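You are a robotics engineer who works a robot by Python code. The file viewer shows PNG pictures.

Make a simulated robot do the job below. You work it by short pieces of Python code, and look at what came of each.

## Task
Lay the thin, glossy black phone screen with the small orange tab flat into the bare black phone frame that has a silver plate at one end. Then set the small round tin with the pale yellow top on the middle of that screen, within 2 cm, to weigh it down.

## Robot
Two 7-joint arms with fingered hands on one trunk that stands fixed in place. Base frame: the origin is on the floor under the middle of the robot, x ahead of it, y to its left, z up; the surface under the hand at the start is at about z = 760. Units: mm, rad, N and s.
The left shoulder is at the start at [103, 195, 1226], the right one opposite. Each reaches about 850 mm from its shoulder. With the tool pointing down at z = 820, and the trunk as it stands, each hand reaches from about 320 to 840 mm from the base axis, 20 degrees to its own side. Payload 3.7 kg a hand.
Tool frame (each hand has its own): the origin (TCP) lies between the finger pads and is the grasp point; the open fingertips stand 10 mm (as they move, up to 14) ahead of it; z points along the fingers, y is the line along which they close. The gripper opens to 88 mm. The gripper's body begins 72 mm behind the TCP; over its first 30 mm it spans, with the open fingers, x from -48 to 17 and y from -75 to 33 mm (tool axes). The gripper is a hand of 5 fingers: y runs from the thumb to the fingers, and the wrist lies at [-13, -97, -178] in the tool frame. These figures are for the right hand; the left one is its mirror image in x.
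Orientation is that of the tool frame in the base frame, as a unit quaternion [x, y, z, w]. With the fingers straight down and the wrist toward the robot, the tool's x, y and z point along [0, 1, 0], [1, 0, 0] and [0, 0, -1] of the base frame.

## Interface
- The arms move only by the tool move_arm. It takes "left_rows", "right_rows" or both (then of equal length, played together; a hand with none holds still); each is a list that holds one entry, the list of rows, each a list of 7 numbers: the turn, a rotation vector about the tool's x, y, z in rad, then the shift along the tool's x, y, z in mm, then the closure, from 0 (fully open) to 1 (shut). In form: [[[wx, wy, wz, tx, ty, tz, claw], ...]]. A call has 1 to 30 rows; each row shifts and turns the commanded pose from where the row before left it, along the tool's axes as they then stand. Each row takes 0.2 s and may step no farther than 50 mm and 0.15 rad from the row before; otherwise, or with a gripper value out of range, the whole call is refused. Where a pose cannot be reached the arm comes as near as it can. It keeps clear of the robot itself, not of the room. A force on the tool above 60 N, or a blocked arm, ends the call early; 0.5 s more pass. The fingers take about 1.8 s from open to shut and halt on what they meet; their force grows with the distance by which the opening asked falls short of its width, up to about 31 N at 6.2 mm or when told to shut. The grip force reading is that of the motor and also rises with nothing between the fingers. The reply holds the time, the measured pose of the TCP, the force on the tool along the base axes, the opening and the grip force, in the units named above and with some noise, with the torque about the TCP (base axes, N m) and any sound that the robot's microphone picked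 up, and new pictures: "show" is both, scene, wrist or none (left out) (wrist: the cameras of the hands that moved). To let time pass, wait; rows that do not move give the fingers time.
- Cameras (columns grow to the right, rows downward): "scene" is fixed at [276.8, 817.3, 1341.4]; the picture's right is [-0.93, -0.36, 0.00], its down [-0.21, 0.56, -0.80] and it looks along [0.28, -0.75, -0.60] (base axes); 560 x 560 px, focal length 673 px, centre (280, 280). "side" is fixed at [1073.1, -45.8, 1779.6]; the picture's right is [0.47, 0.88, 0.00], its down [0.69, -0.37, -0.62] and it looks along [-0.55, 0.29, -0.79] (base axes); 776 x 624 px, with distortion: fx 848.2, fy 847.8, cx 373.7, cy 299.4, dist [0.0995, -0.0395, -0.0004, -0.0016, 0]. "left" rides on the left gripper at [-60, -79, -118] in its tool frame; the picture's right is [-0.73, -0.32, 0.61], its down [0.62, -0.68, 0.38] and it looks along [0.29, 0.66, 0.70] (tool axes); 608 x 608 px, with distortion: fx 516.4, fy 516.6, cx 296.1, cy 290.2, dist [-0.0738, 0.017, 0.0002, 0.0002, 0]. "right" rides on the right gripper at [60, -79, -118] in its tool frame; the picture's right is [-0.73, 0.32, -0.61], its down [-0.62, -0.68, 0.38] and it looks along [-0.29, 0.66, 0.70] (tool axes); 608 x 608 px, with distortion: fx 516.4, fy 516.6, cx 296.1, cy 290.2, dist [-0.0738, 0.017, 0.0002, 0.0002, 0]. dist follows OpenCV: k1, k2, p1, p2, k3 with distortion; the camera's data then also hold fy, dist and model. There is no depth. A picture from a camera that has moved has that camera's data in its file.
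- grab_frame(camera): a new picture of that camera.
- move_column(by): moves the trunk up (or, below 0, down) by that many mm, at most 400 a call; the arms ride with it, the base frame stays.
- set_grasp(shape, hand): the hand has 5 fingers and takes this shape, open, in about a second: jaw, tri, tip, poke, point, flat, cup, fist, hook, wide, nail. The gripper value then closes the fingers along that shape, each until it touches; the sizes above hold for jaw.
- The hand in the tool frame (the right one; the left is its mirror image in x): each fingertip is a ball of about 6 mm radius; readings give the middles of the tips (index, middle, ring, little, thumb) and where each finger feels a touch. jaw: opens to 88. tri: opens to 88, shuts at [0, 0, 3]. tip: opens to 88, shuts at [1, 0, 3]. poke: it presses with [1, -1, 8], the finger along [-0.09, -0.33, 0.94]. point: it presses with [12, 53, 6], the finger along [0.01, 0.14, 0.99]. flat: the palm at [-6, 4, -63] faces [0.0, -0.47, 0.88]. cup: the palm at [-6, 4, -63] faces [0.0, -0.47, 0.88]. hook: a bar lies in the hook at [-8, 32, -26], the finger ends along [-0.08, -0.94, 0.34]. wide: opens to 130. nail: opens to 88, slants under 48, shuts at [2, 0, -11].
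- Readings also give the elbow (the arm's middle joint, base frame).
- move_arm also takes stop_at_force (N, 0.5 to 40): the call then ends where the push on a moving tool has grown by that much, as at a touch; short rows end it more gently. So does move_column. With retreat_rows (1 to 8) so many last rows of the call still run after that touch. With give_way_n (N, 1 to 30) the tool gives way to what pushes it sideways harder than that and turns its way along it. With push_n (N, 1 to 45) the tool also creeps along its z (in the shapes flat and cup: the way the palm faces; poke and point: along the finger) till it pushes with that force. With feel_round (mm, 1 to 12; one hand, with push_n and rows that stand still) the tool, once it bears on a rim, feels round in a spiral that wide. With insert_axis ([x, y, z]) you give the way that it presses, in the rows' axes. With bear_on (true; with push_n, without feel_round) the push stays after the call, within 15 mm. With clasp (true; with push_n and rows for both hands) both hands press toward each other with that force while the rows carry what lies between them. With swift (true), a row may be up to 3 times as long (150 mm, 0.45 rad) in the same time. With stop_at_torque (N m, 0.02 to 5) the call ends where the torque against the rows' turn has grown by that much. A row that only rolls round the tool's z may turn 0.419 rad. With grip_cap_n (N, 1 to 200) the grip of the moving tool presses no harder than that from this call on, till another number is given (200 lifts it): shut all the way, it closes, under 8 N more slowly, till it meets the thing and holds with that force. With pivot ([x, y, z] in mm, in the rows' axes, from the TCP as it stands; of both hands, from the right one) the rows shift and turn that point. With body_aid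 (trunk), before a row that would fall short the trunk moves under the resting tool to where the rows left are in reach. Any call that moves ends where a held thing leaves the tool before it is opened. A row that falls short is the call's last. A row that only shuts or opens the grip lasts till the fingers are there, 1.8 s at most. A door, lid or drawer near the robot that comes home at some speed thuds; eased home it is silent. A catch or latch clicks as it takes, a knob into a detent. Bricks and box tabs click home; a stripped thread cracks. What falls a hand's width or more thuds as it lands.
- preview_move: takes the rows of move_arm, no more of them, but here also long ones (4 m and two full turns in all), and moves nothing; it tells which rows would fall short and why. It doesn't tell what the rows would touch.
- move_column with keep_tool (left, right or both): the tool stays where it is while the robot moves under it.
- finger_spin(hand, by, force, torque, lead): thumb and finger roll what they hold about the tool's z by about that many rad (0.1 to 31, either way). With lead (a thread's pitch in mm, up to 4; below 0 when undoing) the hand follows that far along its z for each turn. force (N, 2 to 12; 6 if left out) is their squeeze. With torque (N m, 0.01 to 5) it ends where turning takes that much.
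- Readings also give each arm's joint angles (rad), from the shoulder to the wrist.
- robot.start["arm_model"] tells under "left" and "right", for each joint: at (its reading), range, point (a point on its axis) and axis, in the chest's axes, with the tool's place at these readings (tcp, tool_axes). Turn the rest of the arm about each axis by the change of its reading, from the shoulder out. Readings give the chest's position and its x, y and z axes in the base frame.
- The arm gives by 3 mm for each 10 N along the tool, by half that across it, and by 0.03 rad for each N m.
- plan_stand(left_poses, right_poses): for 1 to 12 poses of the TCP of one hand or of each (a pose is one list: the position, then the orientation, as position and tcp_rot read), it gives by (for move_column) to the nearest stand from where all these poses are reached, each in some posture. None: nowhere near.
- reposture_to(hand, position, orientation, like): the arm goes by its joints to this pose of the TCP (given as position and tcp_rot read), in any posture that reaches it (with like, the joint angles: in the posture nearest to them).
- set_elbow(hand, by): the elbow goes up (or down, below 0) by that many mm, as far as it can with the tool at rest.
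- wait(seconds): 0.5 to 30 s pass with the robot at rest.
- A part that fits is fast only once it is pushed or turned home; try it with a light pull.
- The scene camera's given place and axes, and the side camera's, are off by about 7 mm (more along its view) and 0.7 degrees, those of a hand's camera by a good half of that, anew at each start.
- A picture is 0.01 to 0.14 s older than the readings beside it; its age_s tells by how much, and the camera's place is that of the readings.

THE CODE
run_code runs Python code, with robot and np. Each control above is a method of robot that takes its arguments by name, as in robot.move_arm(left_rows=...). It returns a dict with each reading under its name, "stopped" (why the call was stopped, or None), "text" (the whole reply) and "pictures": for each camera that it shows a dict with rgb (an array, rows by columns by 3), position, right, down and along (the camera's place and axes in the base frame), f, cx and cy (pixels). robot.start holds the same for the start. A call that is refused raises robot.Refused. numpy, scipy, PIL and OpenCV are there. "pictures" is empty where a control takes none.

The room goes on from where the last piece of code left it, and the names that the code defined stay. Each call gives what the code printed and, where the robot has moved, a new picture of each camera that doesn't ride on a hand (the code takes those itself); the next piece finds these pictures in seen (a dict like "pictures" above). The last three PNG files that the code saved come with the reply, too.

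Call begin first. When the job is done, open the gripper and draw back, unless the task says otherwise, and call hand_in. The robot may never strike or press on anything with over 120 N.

Request:
begin()

```text
The code runs in /workdir/runs/start0.
time: 0.0
left_position: [277.8, 415.0, 965.6]
left_tcp_rot: [0.707, 0.707, 0.0, 0.0]
left_ft_force: [0.8, 0.7, -0.2]
left_wrist_torque: [-0.01, -0.04, 0.03]
left_width: 87.6
left_grasp_force: 0.0
left_shape: jaw
left_fingertips: [[-4.9, 48.8, 2.4], [8.2, 49.8, 2.3], [23.3, 50.0, -0.1], [36.5, 48.4, -15.8], [-0.5, -50.1, 1.2]]
left_joint angles: [-0.747, 0.518, 1.072, 2.505, 1.159, -1.281, -0.059]
left_elbow: [-106.1, 382.8, 1047.8]
right_position: [597.0, 10.8, 1034.8]
right_tcp_rot: [0.707, 0.707, 0.0, 0.0]
right_ft_force: [-0.1, -0.2, -0.7]
right_wrist_torque: [-0.02, -0.01, -0.01]
right_width: 87.6
right_grasp_force: 0.0
right_shape: jaw
right_fingertips: [[4.7, 49.2, 2.3], [-8.9, 50.1, 3.5], [-22.9, 50.6, 0.3], [-35.9, 48.4, -16.4], [-0.1, -50.9, 1.2]]
right_joint angles: [1.763, 0.41, -1.621, 1.817, -2.213, 1.433, -1.676]
right_elbow: [419.0, -299.7, 1229.7]
trunk travel left (down, up): [-245.0, 171.0]
chest position: [84.0, -0.5, 1229.6]
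chest axes: [[0.9839, 0.0, -0.1787], [0.0, 1.0, 0.0], [0.1787, 0.0, 0.9839]]
at 0 s; pictures: scene, side
```

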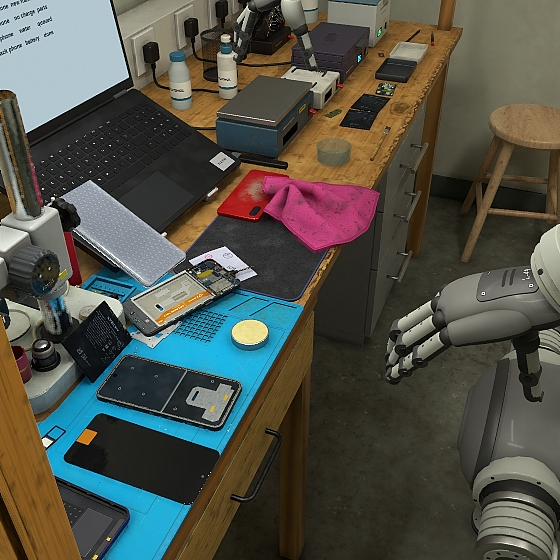

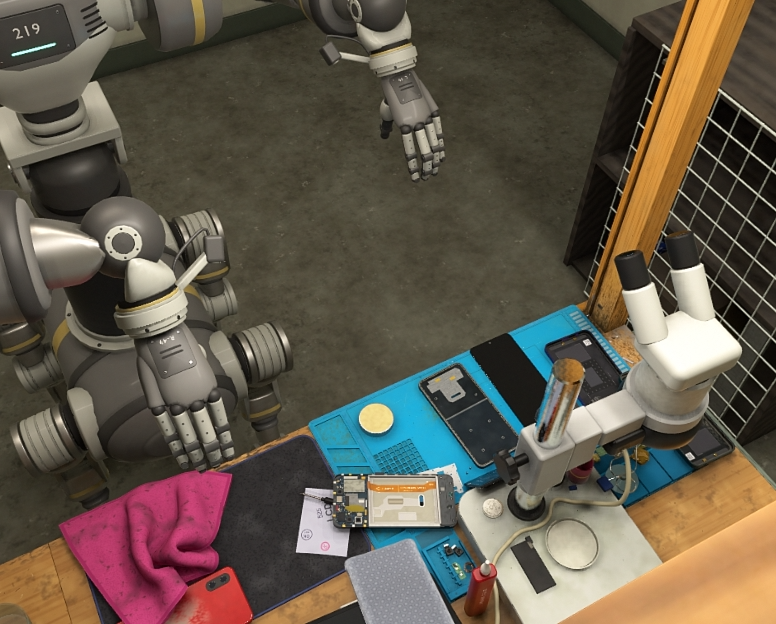

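```python
import numpy as np, cv2
from PIL import Image
from scipy.spatial.transform import Rotation as R
print(robot.start.keys())
P=robot.start['pictures']
for k,v in P.items(): print(k,{a:b for a,b in v.items() if a!='rgb'})
def crop(p,x0,y0,x1,y1,s,name):
    im=Image.fromarray(p['rgb'][y0:y1,x0:x1]).resize((int((x1-x0)*s),int((y1-y0)*s)),Image.LANCZOS); im.save(name)
crop(P['scene'],20,280,320,560,3.5,'a.png')
crop(P['side'],330,280,700,540,3,'b.png')
r=robot.grab_frame(camera='left'); print(r.keys()); l=r['pictures']['left']
r=robot.grab_frame(camera='right'); rr=r['pictures']['right']
print({a:b for a,b in l.items() if a!='rgb'})
Image.fromarray(np.hstack([l['rgb'],rr['rgb']])).save('c.png')
print(robot.start['arm_model'])
```

```text
dict_keys(['stopped', 'text', 'time', 'left_position', 'left_tcp_rot', 'left_ft_force', 'left_wrist_torque', 'left_width', 'left_grasp_force', 'left_shape', 'left_fingertips', 'left_joint angles', 'left_elbow', 'right_position', 'right_tcp_rot', 'right_ft_force', 'right_wrist_torque', 'right_width', 'right_grasp_force', 'right_shape', 'right_fingertips', 'right_joint angles', 'right_elbow', 'trunk travel left (down, up)', 'chest position', 'chest axes', 'pictures', 'arm_model'])
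scene {'position': array([ 276.8,  817.3, 1341.4]), 'right': array([-0.9347, -0.3554,  0.    ]), 'down': array([-0.2139,  0.5627, -0.7985]), 'along': array([ 0.2837, -0.7464, -0.602 ]), 'f': 672.9, 'cx': 280.0, 'cy': 280.0, 'age_s': 0.086}
right {'position': array([ 520.2,   70.8, 1154.1]), 'right': array([ 0.3232, -0.7264,  0.6065]), 'down': array([-0.6817, -0.6233, -0.3833]), 'along': array([ 0.6565, -0.2895, -0.6967]), 'f': 516.4, 'cx': 296.1, 'cy': 290.2, 'fy': 516.6, 'dist': array([-0.0738,  0.017 ,  0.0002,  0.0002,  0.    ]), 'model': 'radial', 'age_s': 0.038}
left {'position': array([ 198.7,  355. , 1085.2]), 'right': array([-0.3223, -0.7261, -0.6074]), 'down': array([-0.6803,  0.6238, -0.3847]), 'along': array([ 0.6582,  0.2893, -0.6951]), 'f': 516.4, 'cx': 296.1, 'cy': 290.2, 'fy': 516.6, 'dist': array([-0.0738,  0.017 ,  0.0002,  0.0002,  0.    ]), 'model': 'radial', 'age_s': 0.036}
side {'position': array([1073.1,  -45.8, 1779.6]), 'right': array([0.4686, 0.8834, 0.    ]), 'down': array([ 0.6943, -0.3683, -0.6183]), 'along': array([-0.5462,  0.2897, -0.7859]), 'f': 848.2, 'cx': 373.7, 'cy': 299.4, 'fy': 847.8, 'dist': array([ 0.0995, -0.0395, -0.0004, -0.0016,  0.    ]), 'model': 'radial', 'age_s': 0.052}
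dict_keys(['stopped', 'text', 'taken', 'pictures'])
{'position': array([ 198.7,  355. , 1085.2]), 'right': array([-0.3223, -0.7261, -0.6074]), 'down': array([-0.6803,  0.6238, -0.3847]), 'along': array([ 0.6582,  0.2893, -0.6951]), 'f': 516.4, 'cx': 296.1, 'cy': 290.2, 'fy': 516.6, 'dist': array([-0.0738,  0.017 ,  0.0002,  0.0002,  0.    ]), 'model': 'radial', 'age_s': 0.036}
{'left': {'at': [-0.747, 0.51819, 1.07233, 2.50385, 1.15855, -1.28037, -0.05864], 'range': [[-1.15192, 2.96706], [-0.40143, 2.56563], [-2.56563, 2.56563], [0.03491, 2.51327], [-2.86234, 2.86234], [-2.00713, 2.00713], [-3.00197, 3.00197]], 'point': [[20.0, 125.0, 0.0], [20.0, 195.0, 0.0], [-38.9, 244.5, -63.6], [-157.0, 382.7, -212.3], [-67.5, 415.5, -173.8], [111.9, 427.2, -67.5], [152.3, 427.2, -104.8]], 'axis': [[0.0, -1.0, 0.0], [0.7338, 0.0, -0.6794], [0.5902, -0.4954, 0.6374], [0.4835, -0.4153, -0.7705], [-0.859, -0.0562, -0.5088], [0.0398, -0.9983, 0.0431], [-0.7349, 0.0, 0.6781]], 'slides': [False, False, False, False, False, False, False], 'tcp': [239.0, 414.6, -225.1], 'tool_axes': [[0.0, 1.0, 0.0], [0.9839, 0.0, 0.1788], [0.1788, 0.0, -0.9839]]}, 'right': {'at': [1.76313, 0.41085, -1.62211, 1.81602, -2.21343, 1.43309, -1.67517], 'range': [[-1.15192, 2.96706], [-0.40143, 2.56563], [-2.56563, 2.56563], [0.03491, 2.51327], [-2.86234, 2.86234], [-2.00713, 2.00713], [-3.00197, 3.00197]], 'point': [[20.0, -125.0, 0.0], [20.0, -195.0, 0.0], [109.9, -234.9, 17.5], [331.5, -300.5, 59.1], [377.4, -208.6, 62.6], [413.1, -2.8, 59.0], [453.5, -2.8, 21.7]], 'axis': [[0.0, -1.0, 0.0], [0.1911, 0.0, -0.9816], [0.8999, -0.3994, 0.1752], [-0.1707, 0.047, 0.9842], [0.1708, 0.9851, -0.0174], [-0.6746, 0.1041, -0.7308], [0.7348, 0.0, -0.6783]], 'slides': [False, False, False, False, False, False, False], 'tcp':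 [540.2, 9.8, -98.6], 'tool_axes': [[0.0, 1.0, -0.0001], [0.9839, 0.0, 0.1787], [0.1787, -0.0001, -0.9839]]}}
at 0 s; pictures: a.png, b.png, c.png
```

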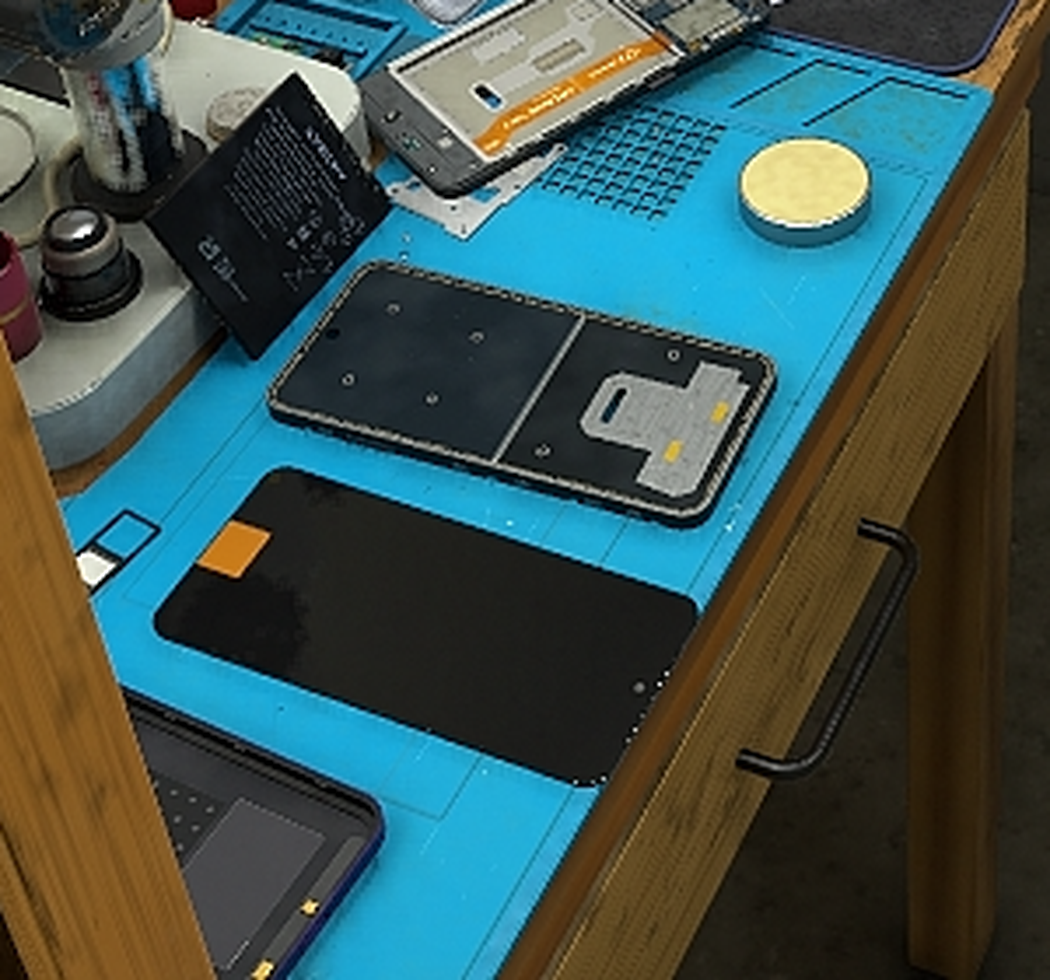

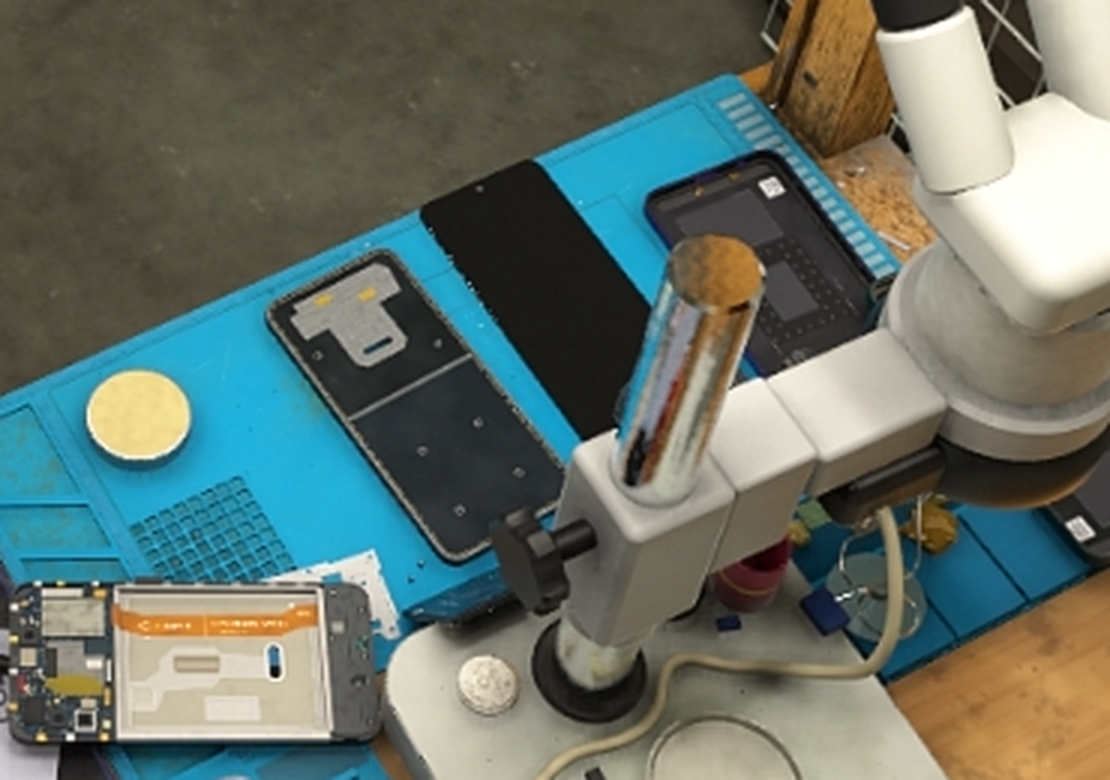

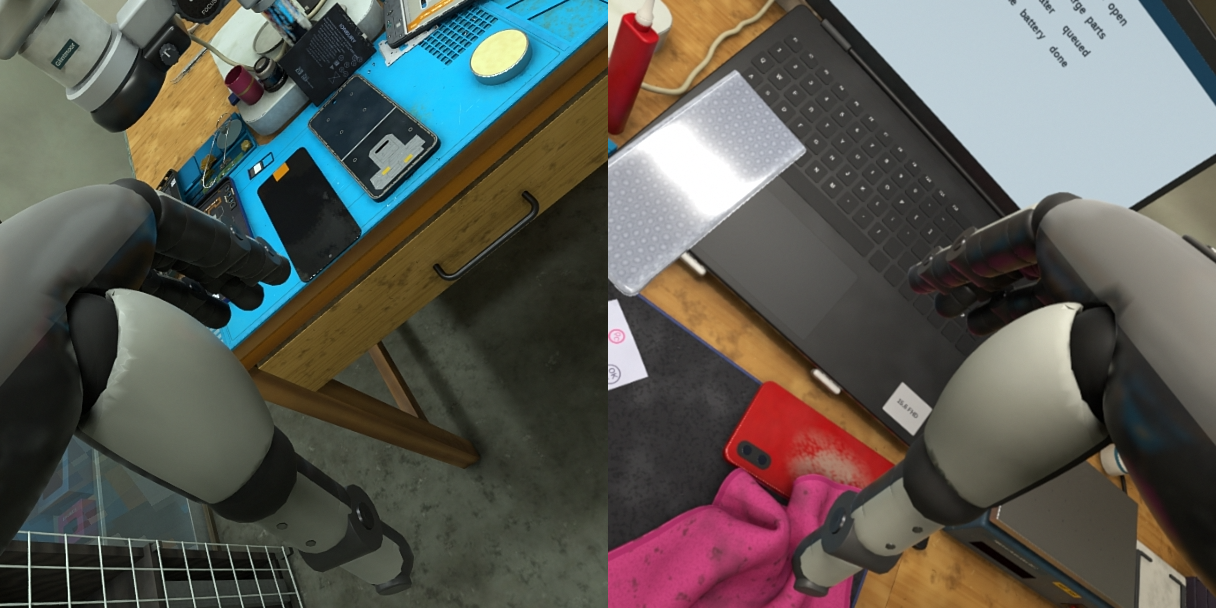

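```python
np.set_printoptions(precision=1,suppress=True,linewidth=160)
def K(p): return np.array([[p['f'],0,p['cx']],[0,p.get('fy',p['f']),p['cy']],[0,0,1.]])
def ray(p,uv):
    d=np.array(p.get('dist',np.zeros(5)),float)
    n=cv2.undistortPoints(np.array([[uv]],float),K(p),d)[0,0]
    v=n[0]*p['right']+n[1]*p['down']+p['along']; return np.array(p['position'],float),v/np.linalg.norm(v)
def onz(p,uv,z):
    o,v=ray(p,uv); return o+v*(z-o[2])/v[2]
def proj(p,X):
    X=np.atleast_2d(X).astype(float)-p['position']
    c=np.stack([X@p['right'],X@p['down'],X@p['along']],1)
    return cv2.projectPoints(c,np.zeros(3),np.zeros(3),K(p),np.array(p.get('dist',np.zeros(5)),float))[0][:,0]
def tri(*obs):
    A=np.zeros((3,3));b=np.zeros(3);rs=[ray(p,uv) for p,uv in obs]
    for o,v in rs:
        M=np.eye(3)-np.outer(v,v);A+=M;b+=M@o
    X=np.linalg.solve(A,b)
    return X,np.array([np.linalg.norm(np.cross(X-o,v)) for o,v in rs])
S=P['scene'];D=P['side'];L0=l
sa=lambda x,y:(20+x/3.5-.5+.14,280+y/3.5-.5+.14)
sb=lambda x,y:(330+x/3-.33,280+y/3-.33)
print('tin',tri((S,sa(804,180)),(D,sb(138,414)),(L0,(499,54))))
print('hole',tri((S,sa(640,687)),(D,sb(480,188))))
print('slot',tri((S,sa(615,406)),(D,sb(378,346)),(L0,(381,144))))
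print('y1',tri((S,sa(719,411)),(D,sb(322,300)),(L0,(409,160))))
print('y2',tri((S,sa(673,451)),(D,sb(367,294)),(L0,(388,179))))
print('tab',tri((S,sa(235,549)),(L0,(281,172))))
print('post top',tri((S,(5,93)),(D,sb(714,270))))
def ortho(p,x0,x1,y0,y1,z,s):
    xs=np.arange(x1,x0,-1/s);ys=np.arange(y1,y0,-1/s)
    Y,X=np.meshgrid(ys,xs)
    uv=proj(p,np.stack([X.ravel(),Y.ravel(),np.full(X.size,z)],1)).reshape(X.shape+(2,)).astype(np.float32)
    im=cv2.remap(p['rgb'],uv[...,0],uv[...,1],cv2.INTER_CUBIC)
    im=np.ascontiguousarray(im)
    for x in range(int(np.ceil(x0/20)*20),int(x1),20):
        r_=int((x1-x)*s); cv2.line(im,(0,r_),(8,r_),(255,0,0),1); cv2.putText(im,str(x),(10,r_+4),0,0.35,(255,255,0),1)
    for y in range(int(np.ceil(y0/20)*20),int(y1),20):
        c=int((y1-y)*s); cv2.line(im,(c,0),(c,8),(255,0,0),1); cv2.putText(im,str(y),(c-10,20),0,0.35,(255,255,0),1)
    return im
for n,p in (('a',S),('b',D),('c',L0)):
    Image.fromarray(ortho(p,400,720,180,620,762,2.5)).save(n+'.png')
```

```text
tin (array([548.7, 230.7, 770.7]), array([7. , 5.5, 1.9]))
hole (array([510.2, 441.5, 757.5]), array([4.4, 4.4]))
slot (array([566.9, 348.9, 765.6]), array([6.8, 4.7, 3.3]))
y1 (array([532.2, 339.5, 763.8]), array([6. , 4.5, 2.7]))
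y2 (array([537.7, 361.5, 761.2]), array([6.8, 4.6, 4.9]))
tab (array([641.3, 444.7, 769.3]), array([0.4, 0.4]))
post top (array([ 755.1,  327.1, 1093.5]), array([6.5, 6.5]))
at 0 s; pictures: a.png, b.png, c.png
```

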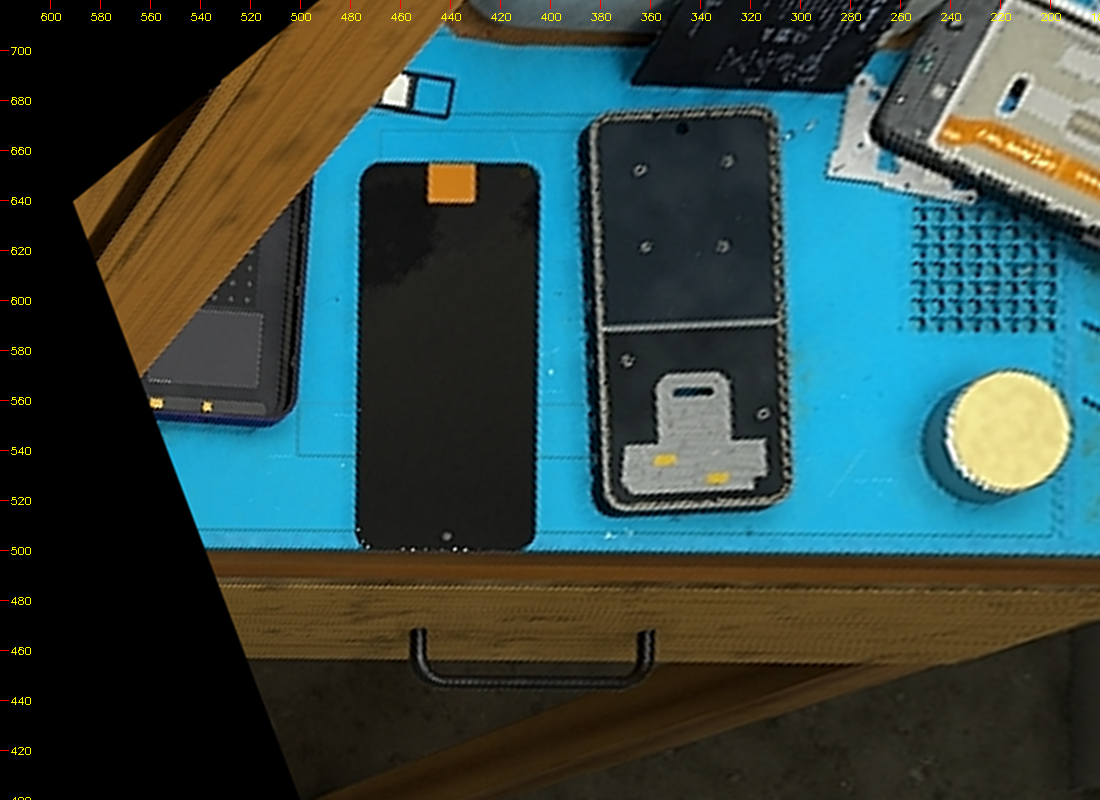

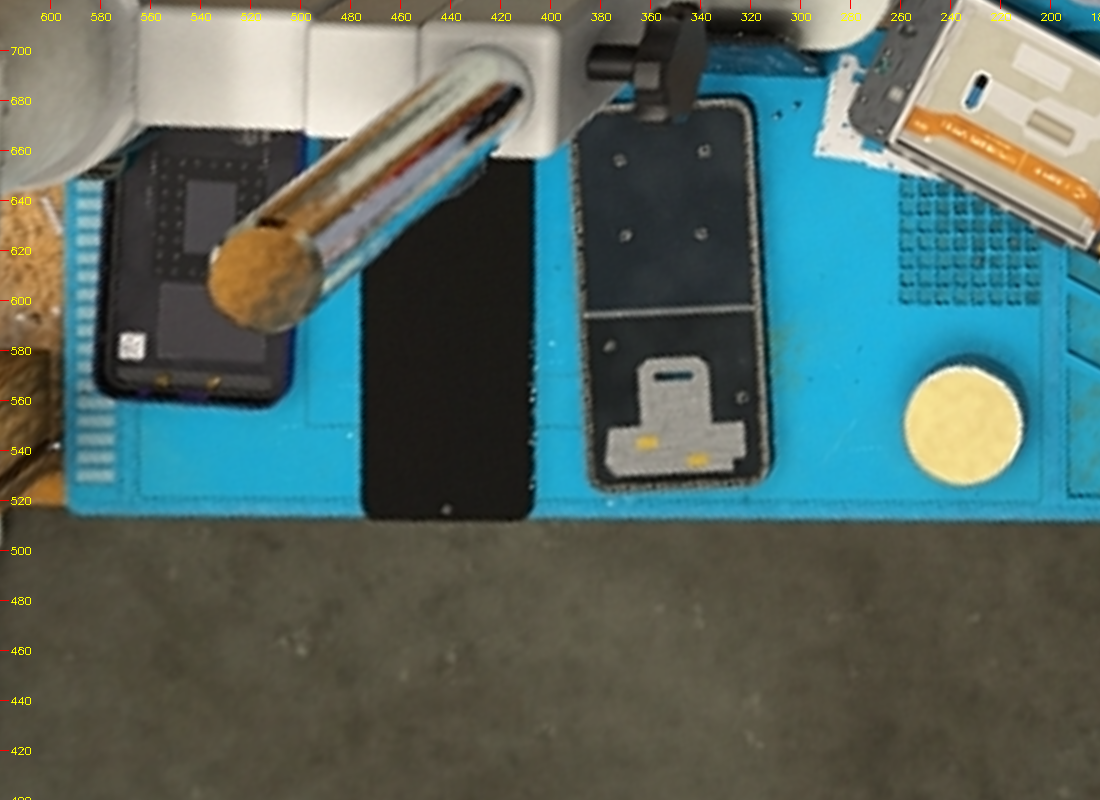

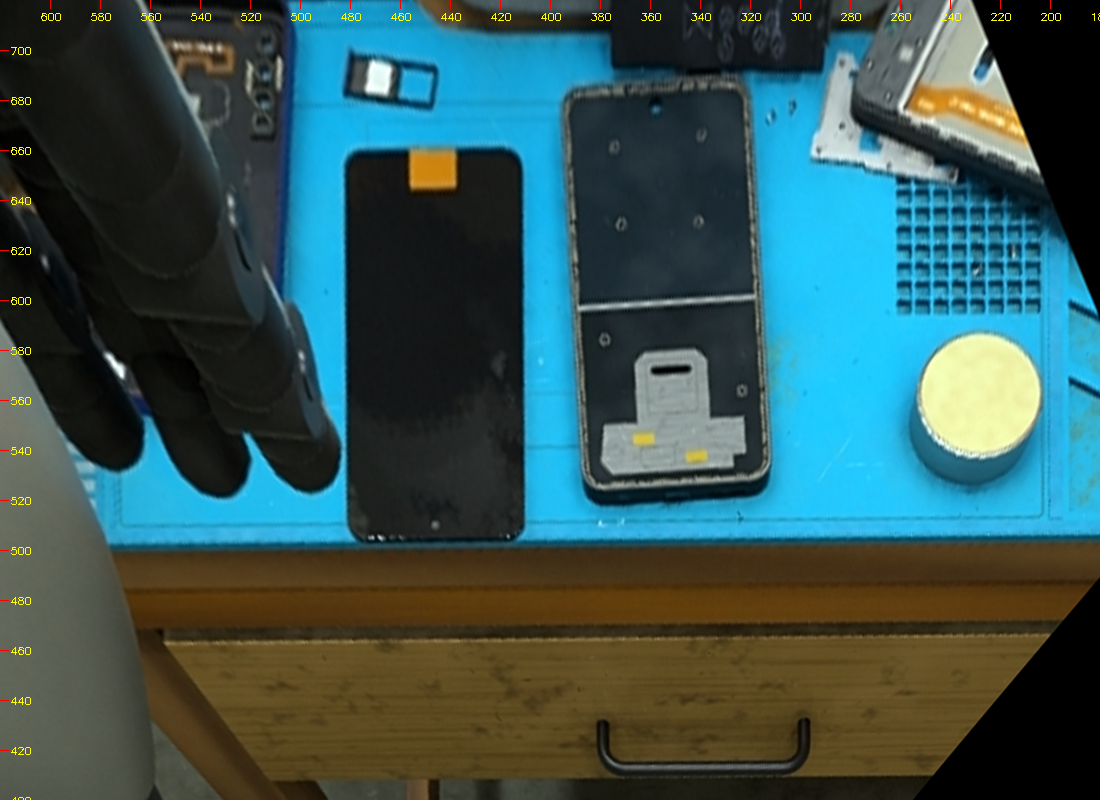

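```python
st={'r':robot.start}
clo={'left':0.0,'right':0.0}
def pose(h='left'):
    r=st['r']; return np.array(r[h+'_position'],float),R.from_quat(r[h+'_tcp_rot'])
def upd(r):
    if 'left_position' in r: st['r']=r
    return r
def rep(r,h='left'):
    print('t',r['time'],'stop',r['stopped'],'pos',r[h+'_position'],'q',np.round(r[h+'_tcp_rot'],3).tolist(),'F',r[h+'_ft_force'],'w',r[h+'_width'],'g',r[h+'_grasp_force'])
def mkrows(p0,R0,p1,R1,c0,c1,step=30,ast=0.1,n=None):
    rv=(R0.inv()*R1).as_rotvec()
    if n is None: n=max(1,int(np.ceil(np.linalg.norm(p1-p0)/step)),int(np.ceil(np.linalg.norm(rv)/ast)))
    rows=[]
    for i in range(n):
        Ri=R0*R.from_rotvec(rv*i/n)
        t=Ri.inv().apply((p1-p0)/n)
        rows.append([*map(float,rv/n),*map(float,t),float(c0+(c1-c0)*(i+1)/n)])
    return rows
def go(p=None,Rt=None,c=None,h='left',step=30,ast=0.1,n=None,d=None,quiet=False,**kw):
    p0,R0=pose(h)
    p1=p0.copy() if p is None else np.array(p,float)
    if d is not None: p1=p1+np.array(d,float)
    R1=R0 if Rt is None else Rt
    c1=clo[h] if c is None else c
    rows=mkrows(p0,R0,p1,R1,clo[h],c1,step,ast,n)
    for i in range(0,len(rows),30):
        r=upd(robot.move_arm(**{h+'_rows':[rows[i:i+30]]},**kw))
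        if r['stopped']: break
    clo[h]=c1
    if not quiet: rep(r,h)
    return r
def prev(p,Rt,h='left'):
    p0,R0=pose(h)
    rows=mkrows(p0,R0,np.array(p,float),Rt,clo[h],clo[h],50,0.15)
    if len(rows)>30: rows=mkrows(p0,R0,np.array(p,float),Rt,clo[h],clo[h],n=30)
    r=robot.preview_move(**{h+'_rows':[rows]}); print(r['text']); return r
def shot(cam='left',name=None,s=1.6):
    p=robot.grab_frame(camera=cam)['pictures'][cam]
    if name: Image.fromarray(p['rgb']).resize((int(p['rgb'].shape[1]*s),int(p['rgb'].shape[0]*s)),Image.LANCZOS).save(name)
    return p
R0=R.from_matrix(np.array([[0,1,0],[1,0,0],[0,0,-1.]]).T)
def Rz(a): return R.from_euler('z',a,degrees=True)
def Ry(a): return R.from_euler('y',a,degrees=True)
def Rx(a): return R.from_euler('x',a,degrees=True)
r=go([400,400,1000],R0); print(r['text'])
L1=shot(name='a.png')
r=go([450,400,900],R0)
L2=shot(name='b.png')
```

```text
t 1.6 stop None pos [400.4, 399.8, 1001.1] q [0.707, 0.707, 0.0, 0.0] F [-0.2, -0.6, 0.8] w 87.6 g 0.1
time: 1.6
left_position: [400.4, 399.8, 1001.1]
left_tcp_rot: [0.707, 0.707, 0.0, 0.0]
left_ft_force: [-0.2, -0.6, 0.8]
left_wrist_torque: [0.01, 0.01, 0.03]
left_width: 87.6
left_grasp_force: 0.1
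left_shape: jaw
left_fingertips: [[-4.9, 48.8, 2.4], [8.2, 49.8, 2.3], [23.3, 50.0, -0.1], [36.5, 48.4, -15.8], [-0.5, -50.1, 1.2]]
left_joint angles: [-0.452, 0.974, 0.778, 2.363, 1.052, -1.325, 0.328]
left_elbow: [20.2, 478.8, 1076.7]
right_position: [596.6, 10.8, 1035.1]
right_tcp_rot: [0.707, 0.707, 0.0, 0.0]
right_ft_force: [-0.2, -0.1, -0.8]
right_wrist_torque: [-0.02, 0.01, -0.01]
right_width: 87.6
right_grasp_force: 0.1
right_shape: jaw
right_fingertips: [[4.7, 49.2, 2.3], [-8.9, 50.1, 3.5], [-22.9, 50.6, 0.3], [-35.9, 48.4, -16.4], [-0.1, -50.9, 1.2]]
right_joint angles: [1.763, 0.41, -1.621, 1.817, -2.213, 1.433, -1.676]
right_elbow: [419.0, -299.7, 1229.7]
left joints allow a turn about the tool's z of: [3.665, -1.222]
trunk travel left (down, up): [-245.0, 171.0]
chest position: [83.6, -0.6, 1229.6]
chest axes: [[0.984, 0.0, -0.1783], [0.0001, 1.0, 0.0001], [0.1783, -0.0001, 0.984]]
t 2.8 stop None pos [449.9, 399.2, 899.3] q [0.707, 0.707, 0.0, 0.0] F [0.3, 1.2, 0.1] w 87.9 g 0.0
at 3 s; pictures: scene, side, a.png, b.png
```

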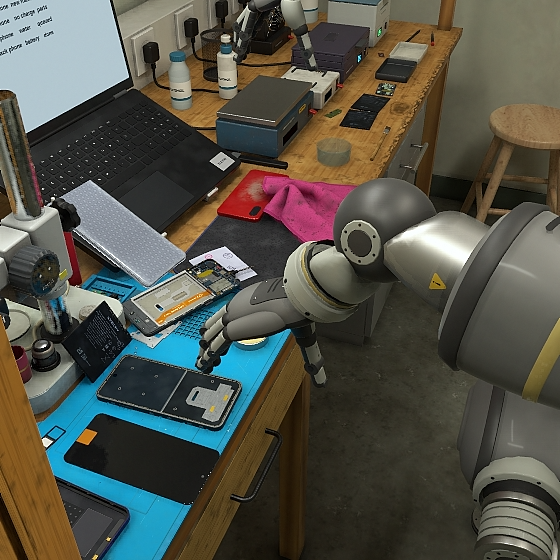

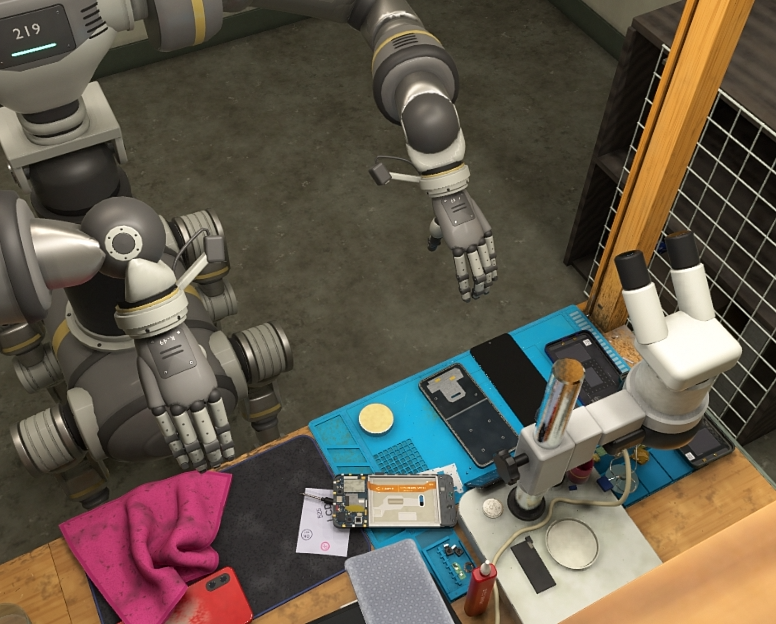

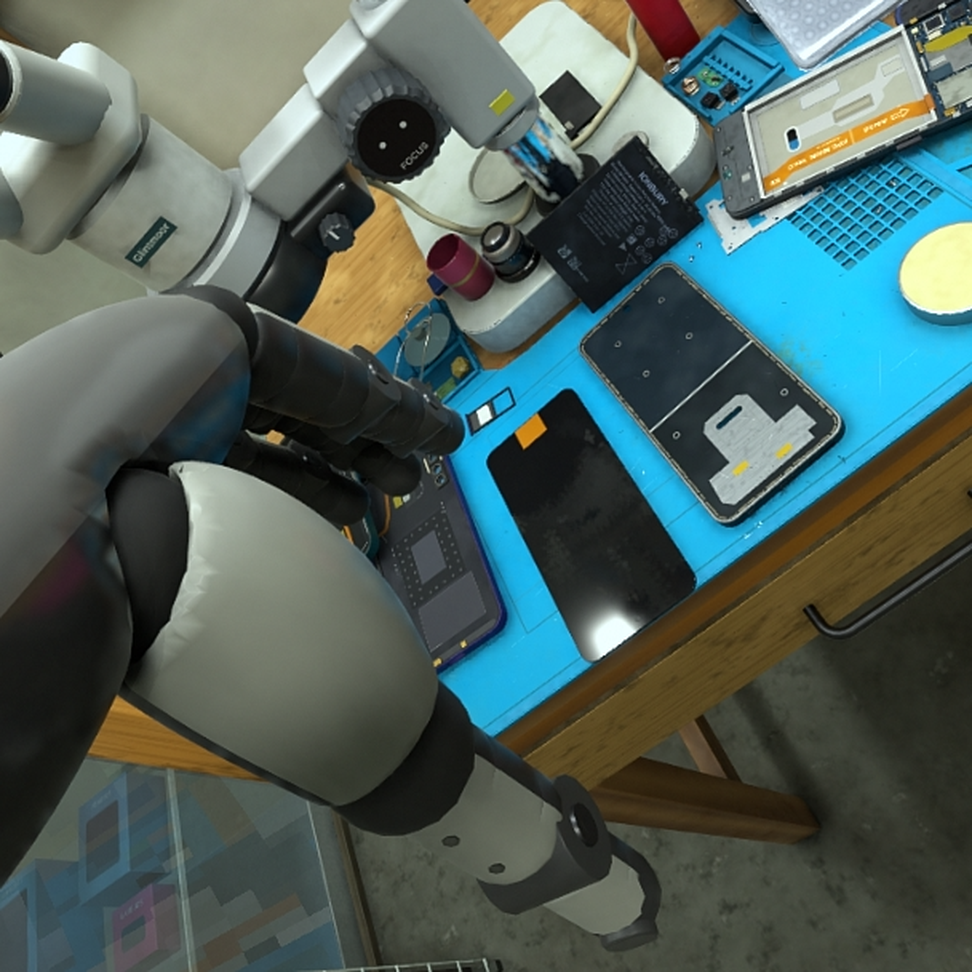

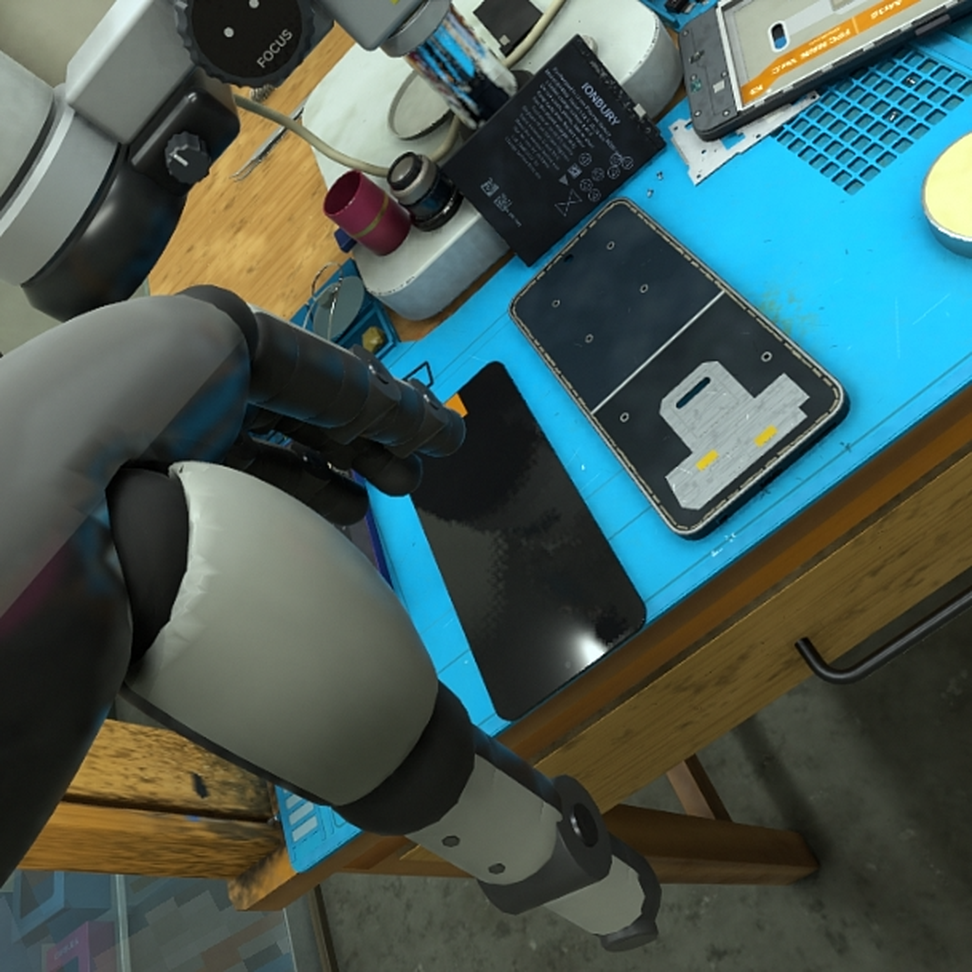

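```python
u=lambda x,y,s=1.6:((x+.5)/s-.5,(y+.5)/s-.5)
print('focus dot',tri((L1,u(383,145)),(L2,u(228,32))))
print('small knob',tri((L1,u(337,233)),(L2,u(182,163))))
print('slot',tri((L1,u(730,416)),(L2,u(693,392)),(L0,(381,144))))
print('batt top',tri((L1,u(637,135)),(L2,u(579,35))))
print('batt bl',tri((L1,u(593,312)),(L2,u(530,266))))
print('eyepiece',tri((L1,u(-15,75)),(D,(630,256))))
print('label',tri((L1,u(150,242)),(L0,(63,54))))
print('post foot',onz(L2,u(277,787),760),onz(L2,u(277,820),760),onz(D,(590,312),760),onz(D,(605,333),760))
r=go([470,370,820],R0)
L3=shot(name='a.png')
r=go([530,340,850],R0*Rx(0))
L4=shot(name='b.png')
```

```text
focus dot (array([703.7, 390.4, 927.4]), array([0.4, 0.4]))
small knob (array([712.3, 443.1, 906.9]), array([1.7, 1.7]))
slot (array([552. , 350.2, 781.3]), array([1.3, 1.3, 0.9]))
batt top (array([724.4, 288.9, 810.2]), array([0.1, 0.1]))
batt bl (array([698.1, 375. , 752.8]), array([0.2, 0.2]))
eyepiece (array([ 671.3,  473. , 1084.3]), array([7.8, 7.8]))
label (array([710.9, 505. , 979.3]), array([1.5, 1.5]))
post foot [540.8 600.9 760. ] [526.9 604.7 760. ] [538.3 606.2 760. ] [580.1 601.8 760. ]
t 3.8 stop None pos [469.3, 369.2, 817.4] q [0.707, 0.707, 0.0, 0.0] F [-0.1, 0.4, 0.4] w 87.9 g 0.1
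t 4.8 stop None pos [529.4, 340.8, 850.3] q [0.707, 0.707, 0.0, 0.0] F [-0.3, -0.1, -0.3] w 87.9 g 0.1
at 5 s; pictures: scene, side, a.png, b.png
```

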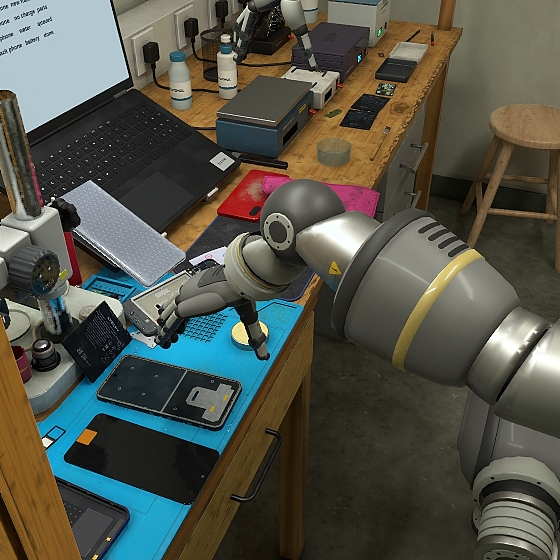

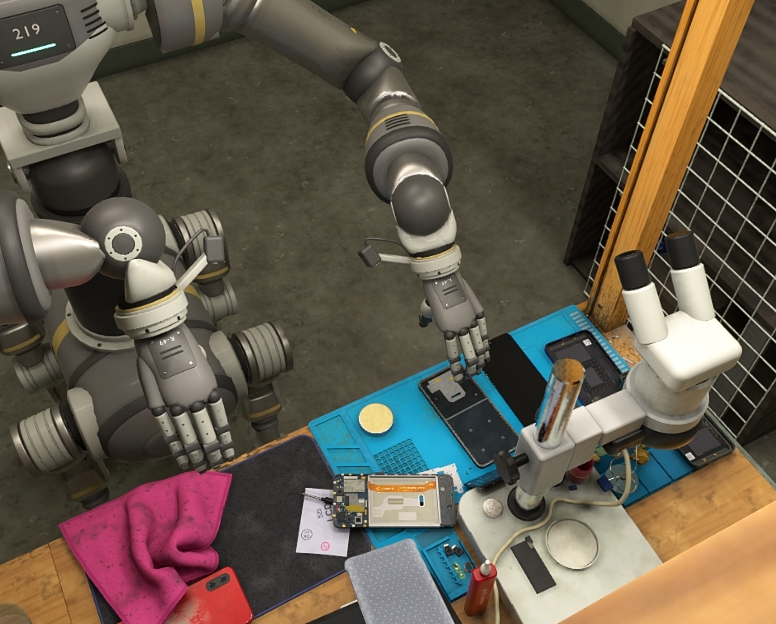

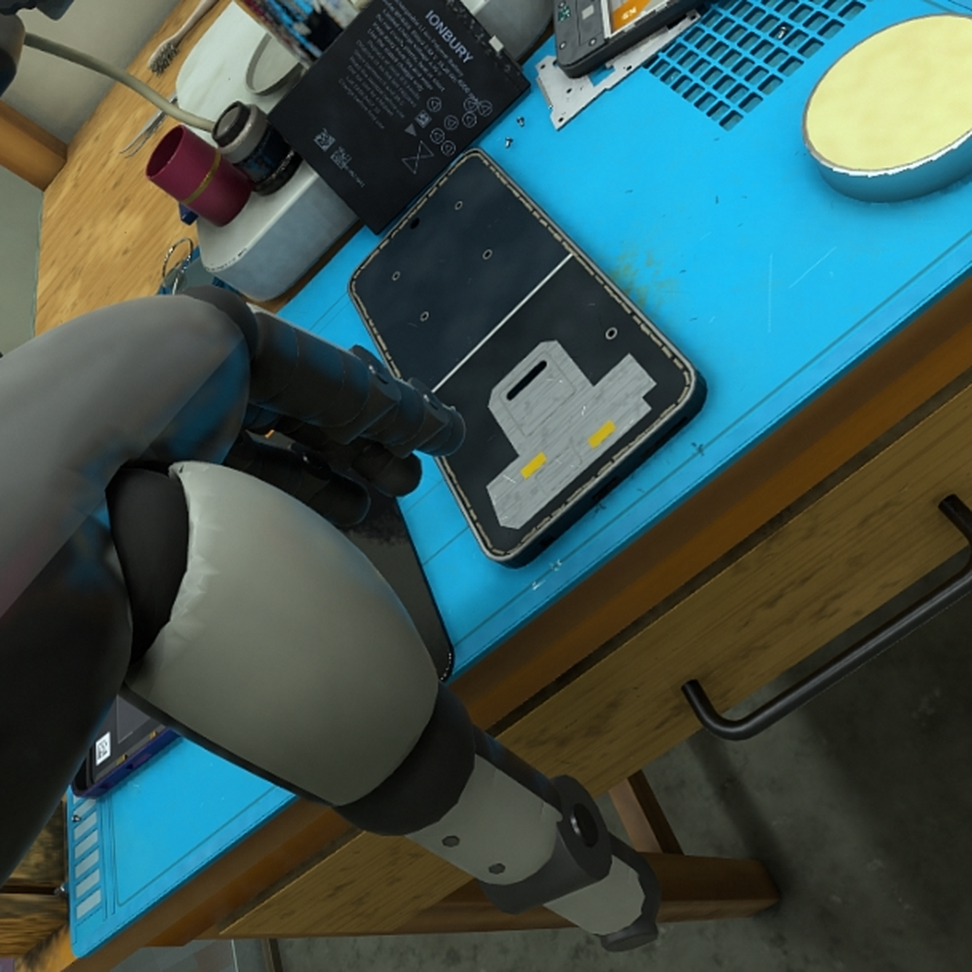

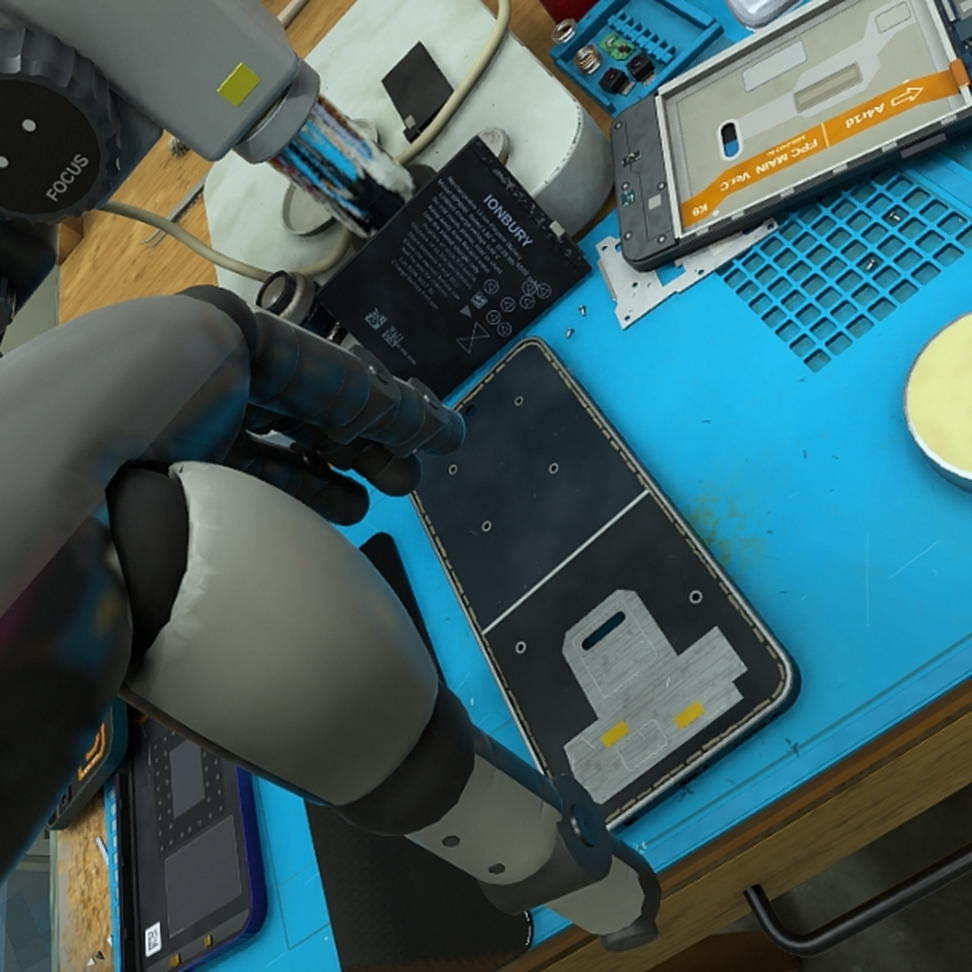

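```python
views=[]
def view(name=None,h='left'):
    r=upd(robot.wait(seconds=0.5))
    p=shot(h,name); p=dict(p); p['tcp']=np.array(r[h+'_position'],float); p['R']=R.from_quat(r[h+'_tcp_rot']); views.append(p); return p
V0=view()
go([450,400,860],R0)
go([470,440,815],Ry(-35)*R0)
V1=view('a.png')
go([490,390,815],Ry(-35)*R0)
V2=view('b.png')
print(V2['position'])
```

```text
t 6.4 stop None pos [449.9, 399.3, 859.7] q [0.708, 0.706, 0.001, 0.001] F [0.8, -0.8, 0.2] w 87.9 g 0.0
t 8.2 stop None pos [469.6, 440.0, 814.6] q [0.675, 0.675, 0.212, 0.209] F [-0.3, -0.4, -0.5] w 87.9 g 0.1
t 9.6 stop None pos [490.8, 392.5, 816.0] q [0.675, 0.673, 0.213, 0.216] F [0.4, 0.6, -0.7] w 87.9 g 0.1
[356.6 332.8 868.3]
at 10 s; pictures: scene, side, a.png, b.png
```

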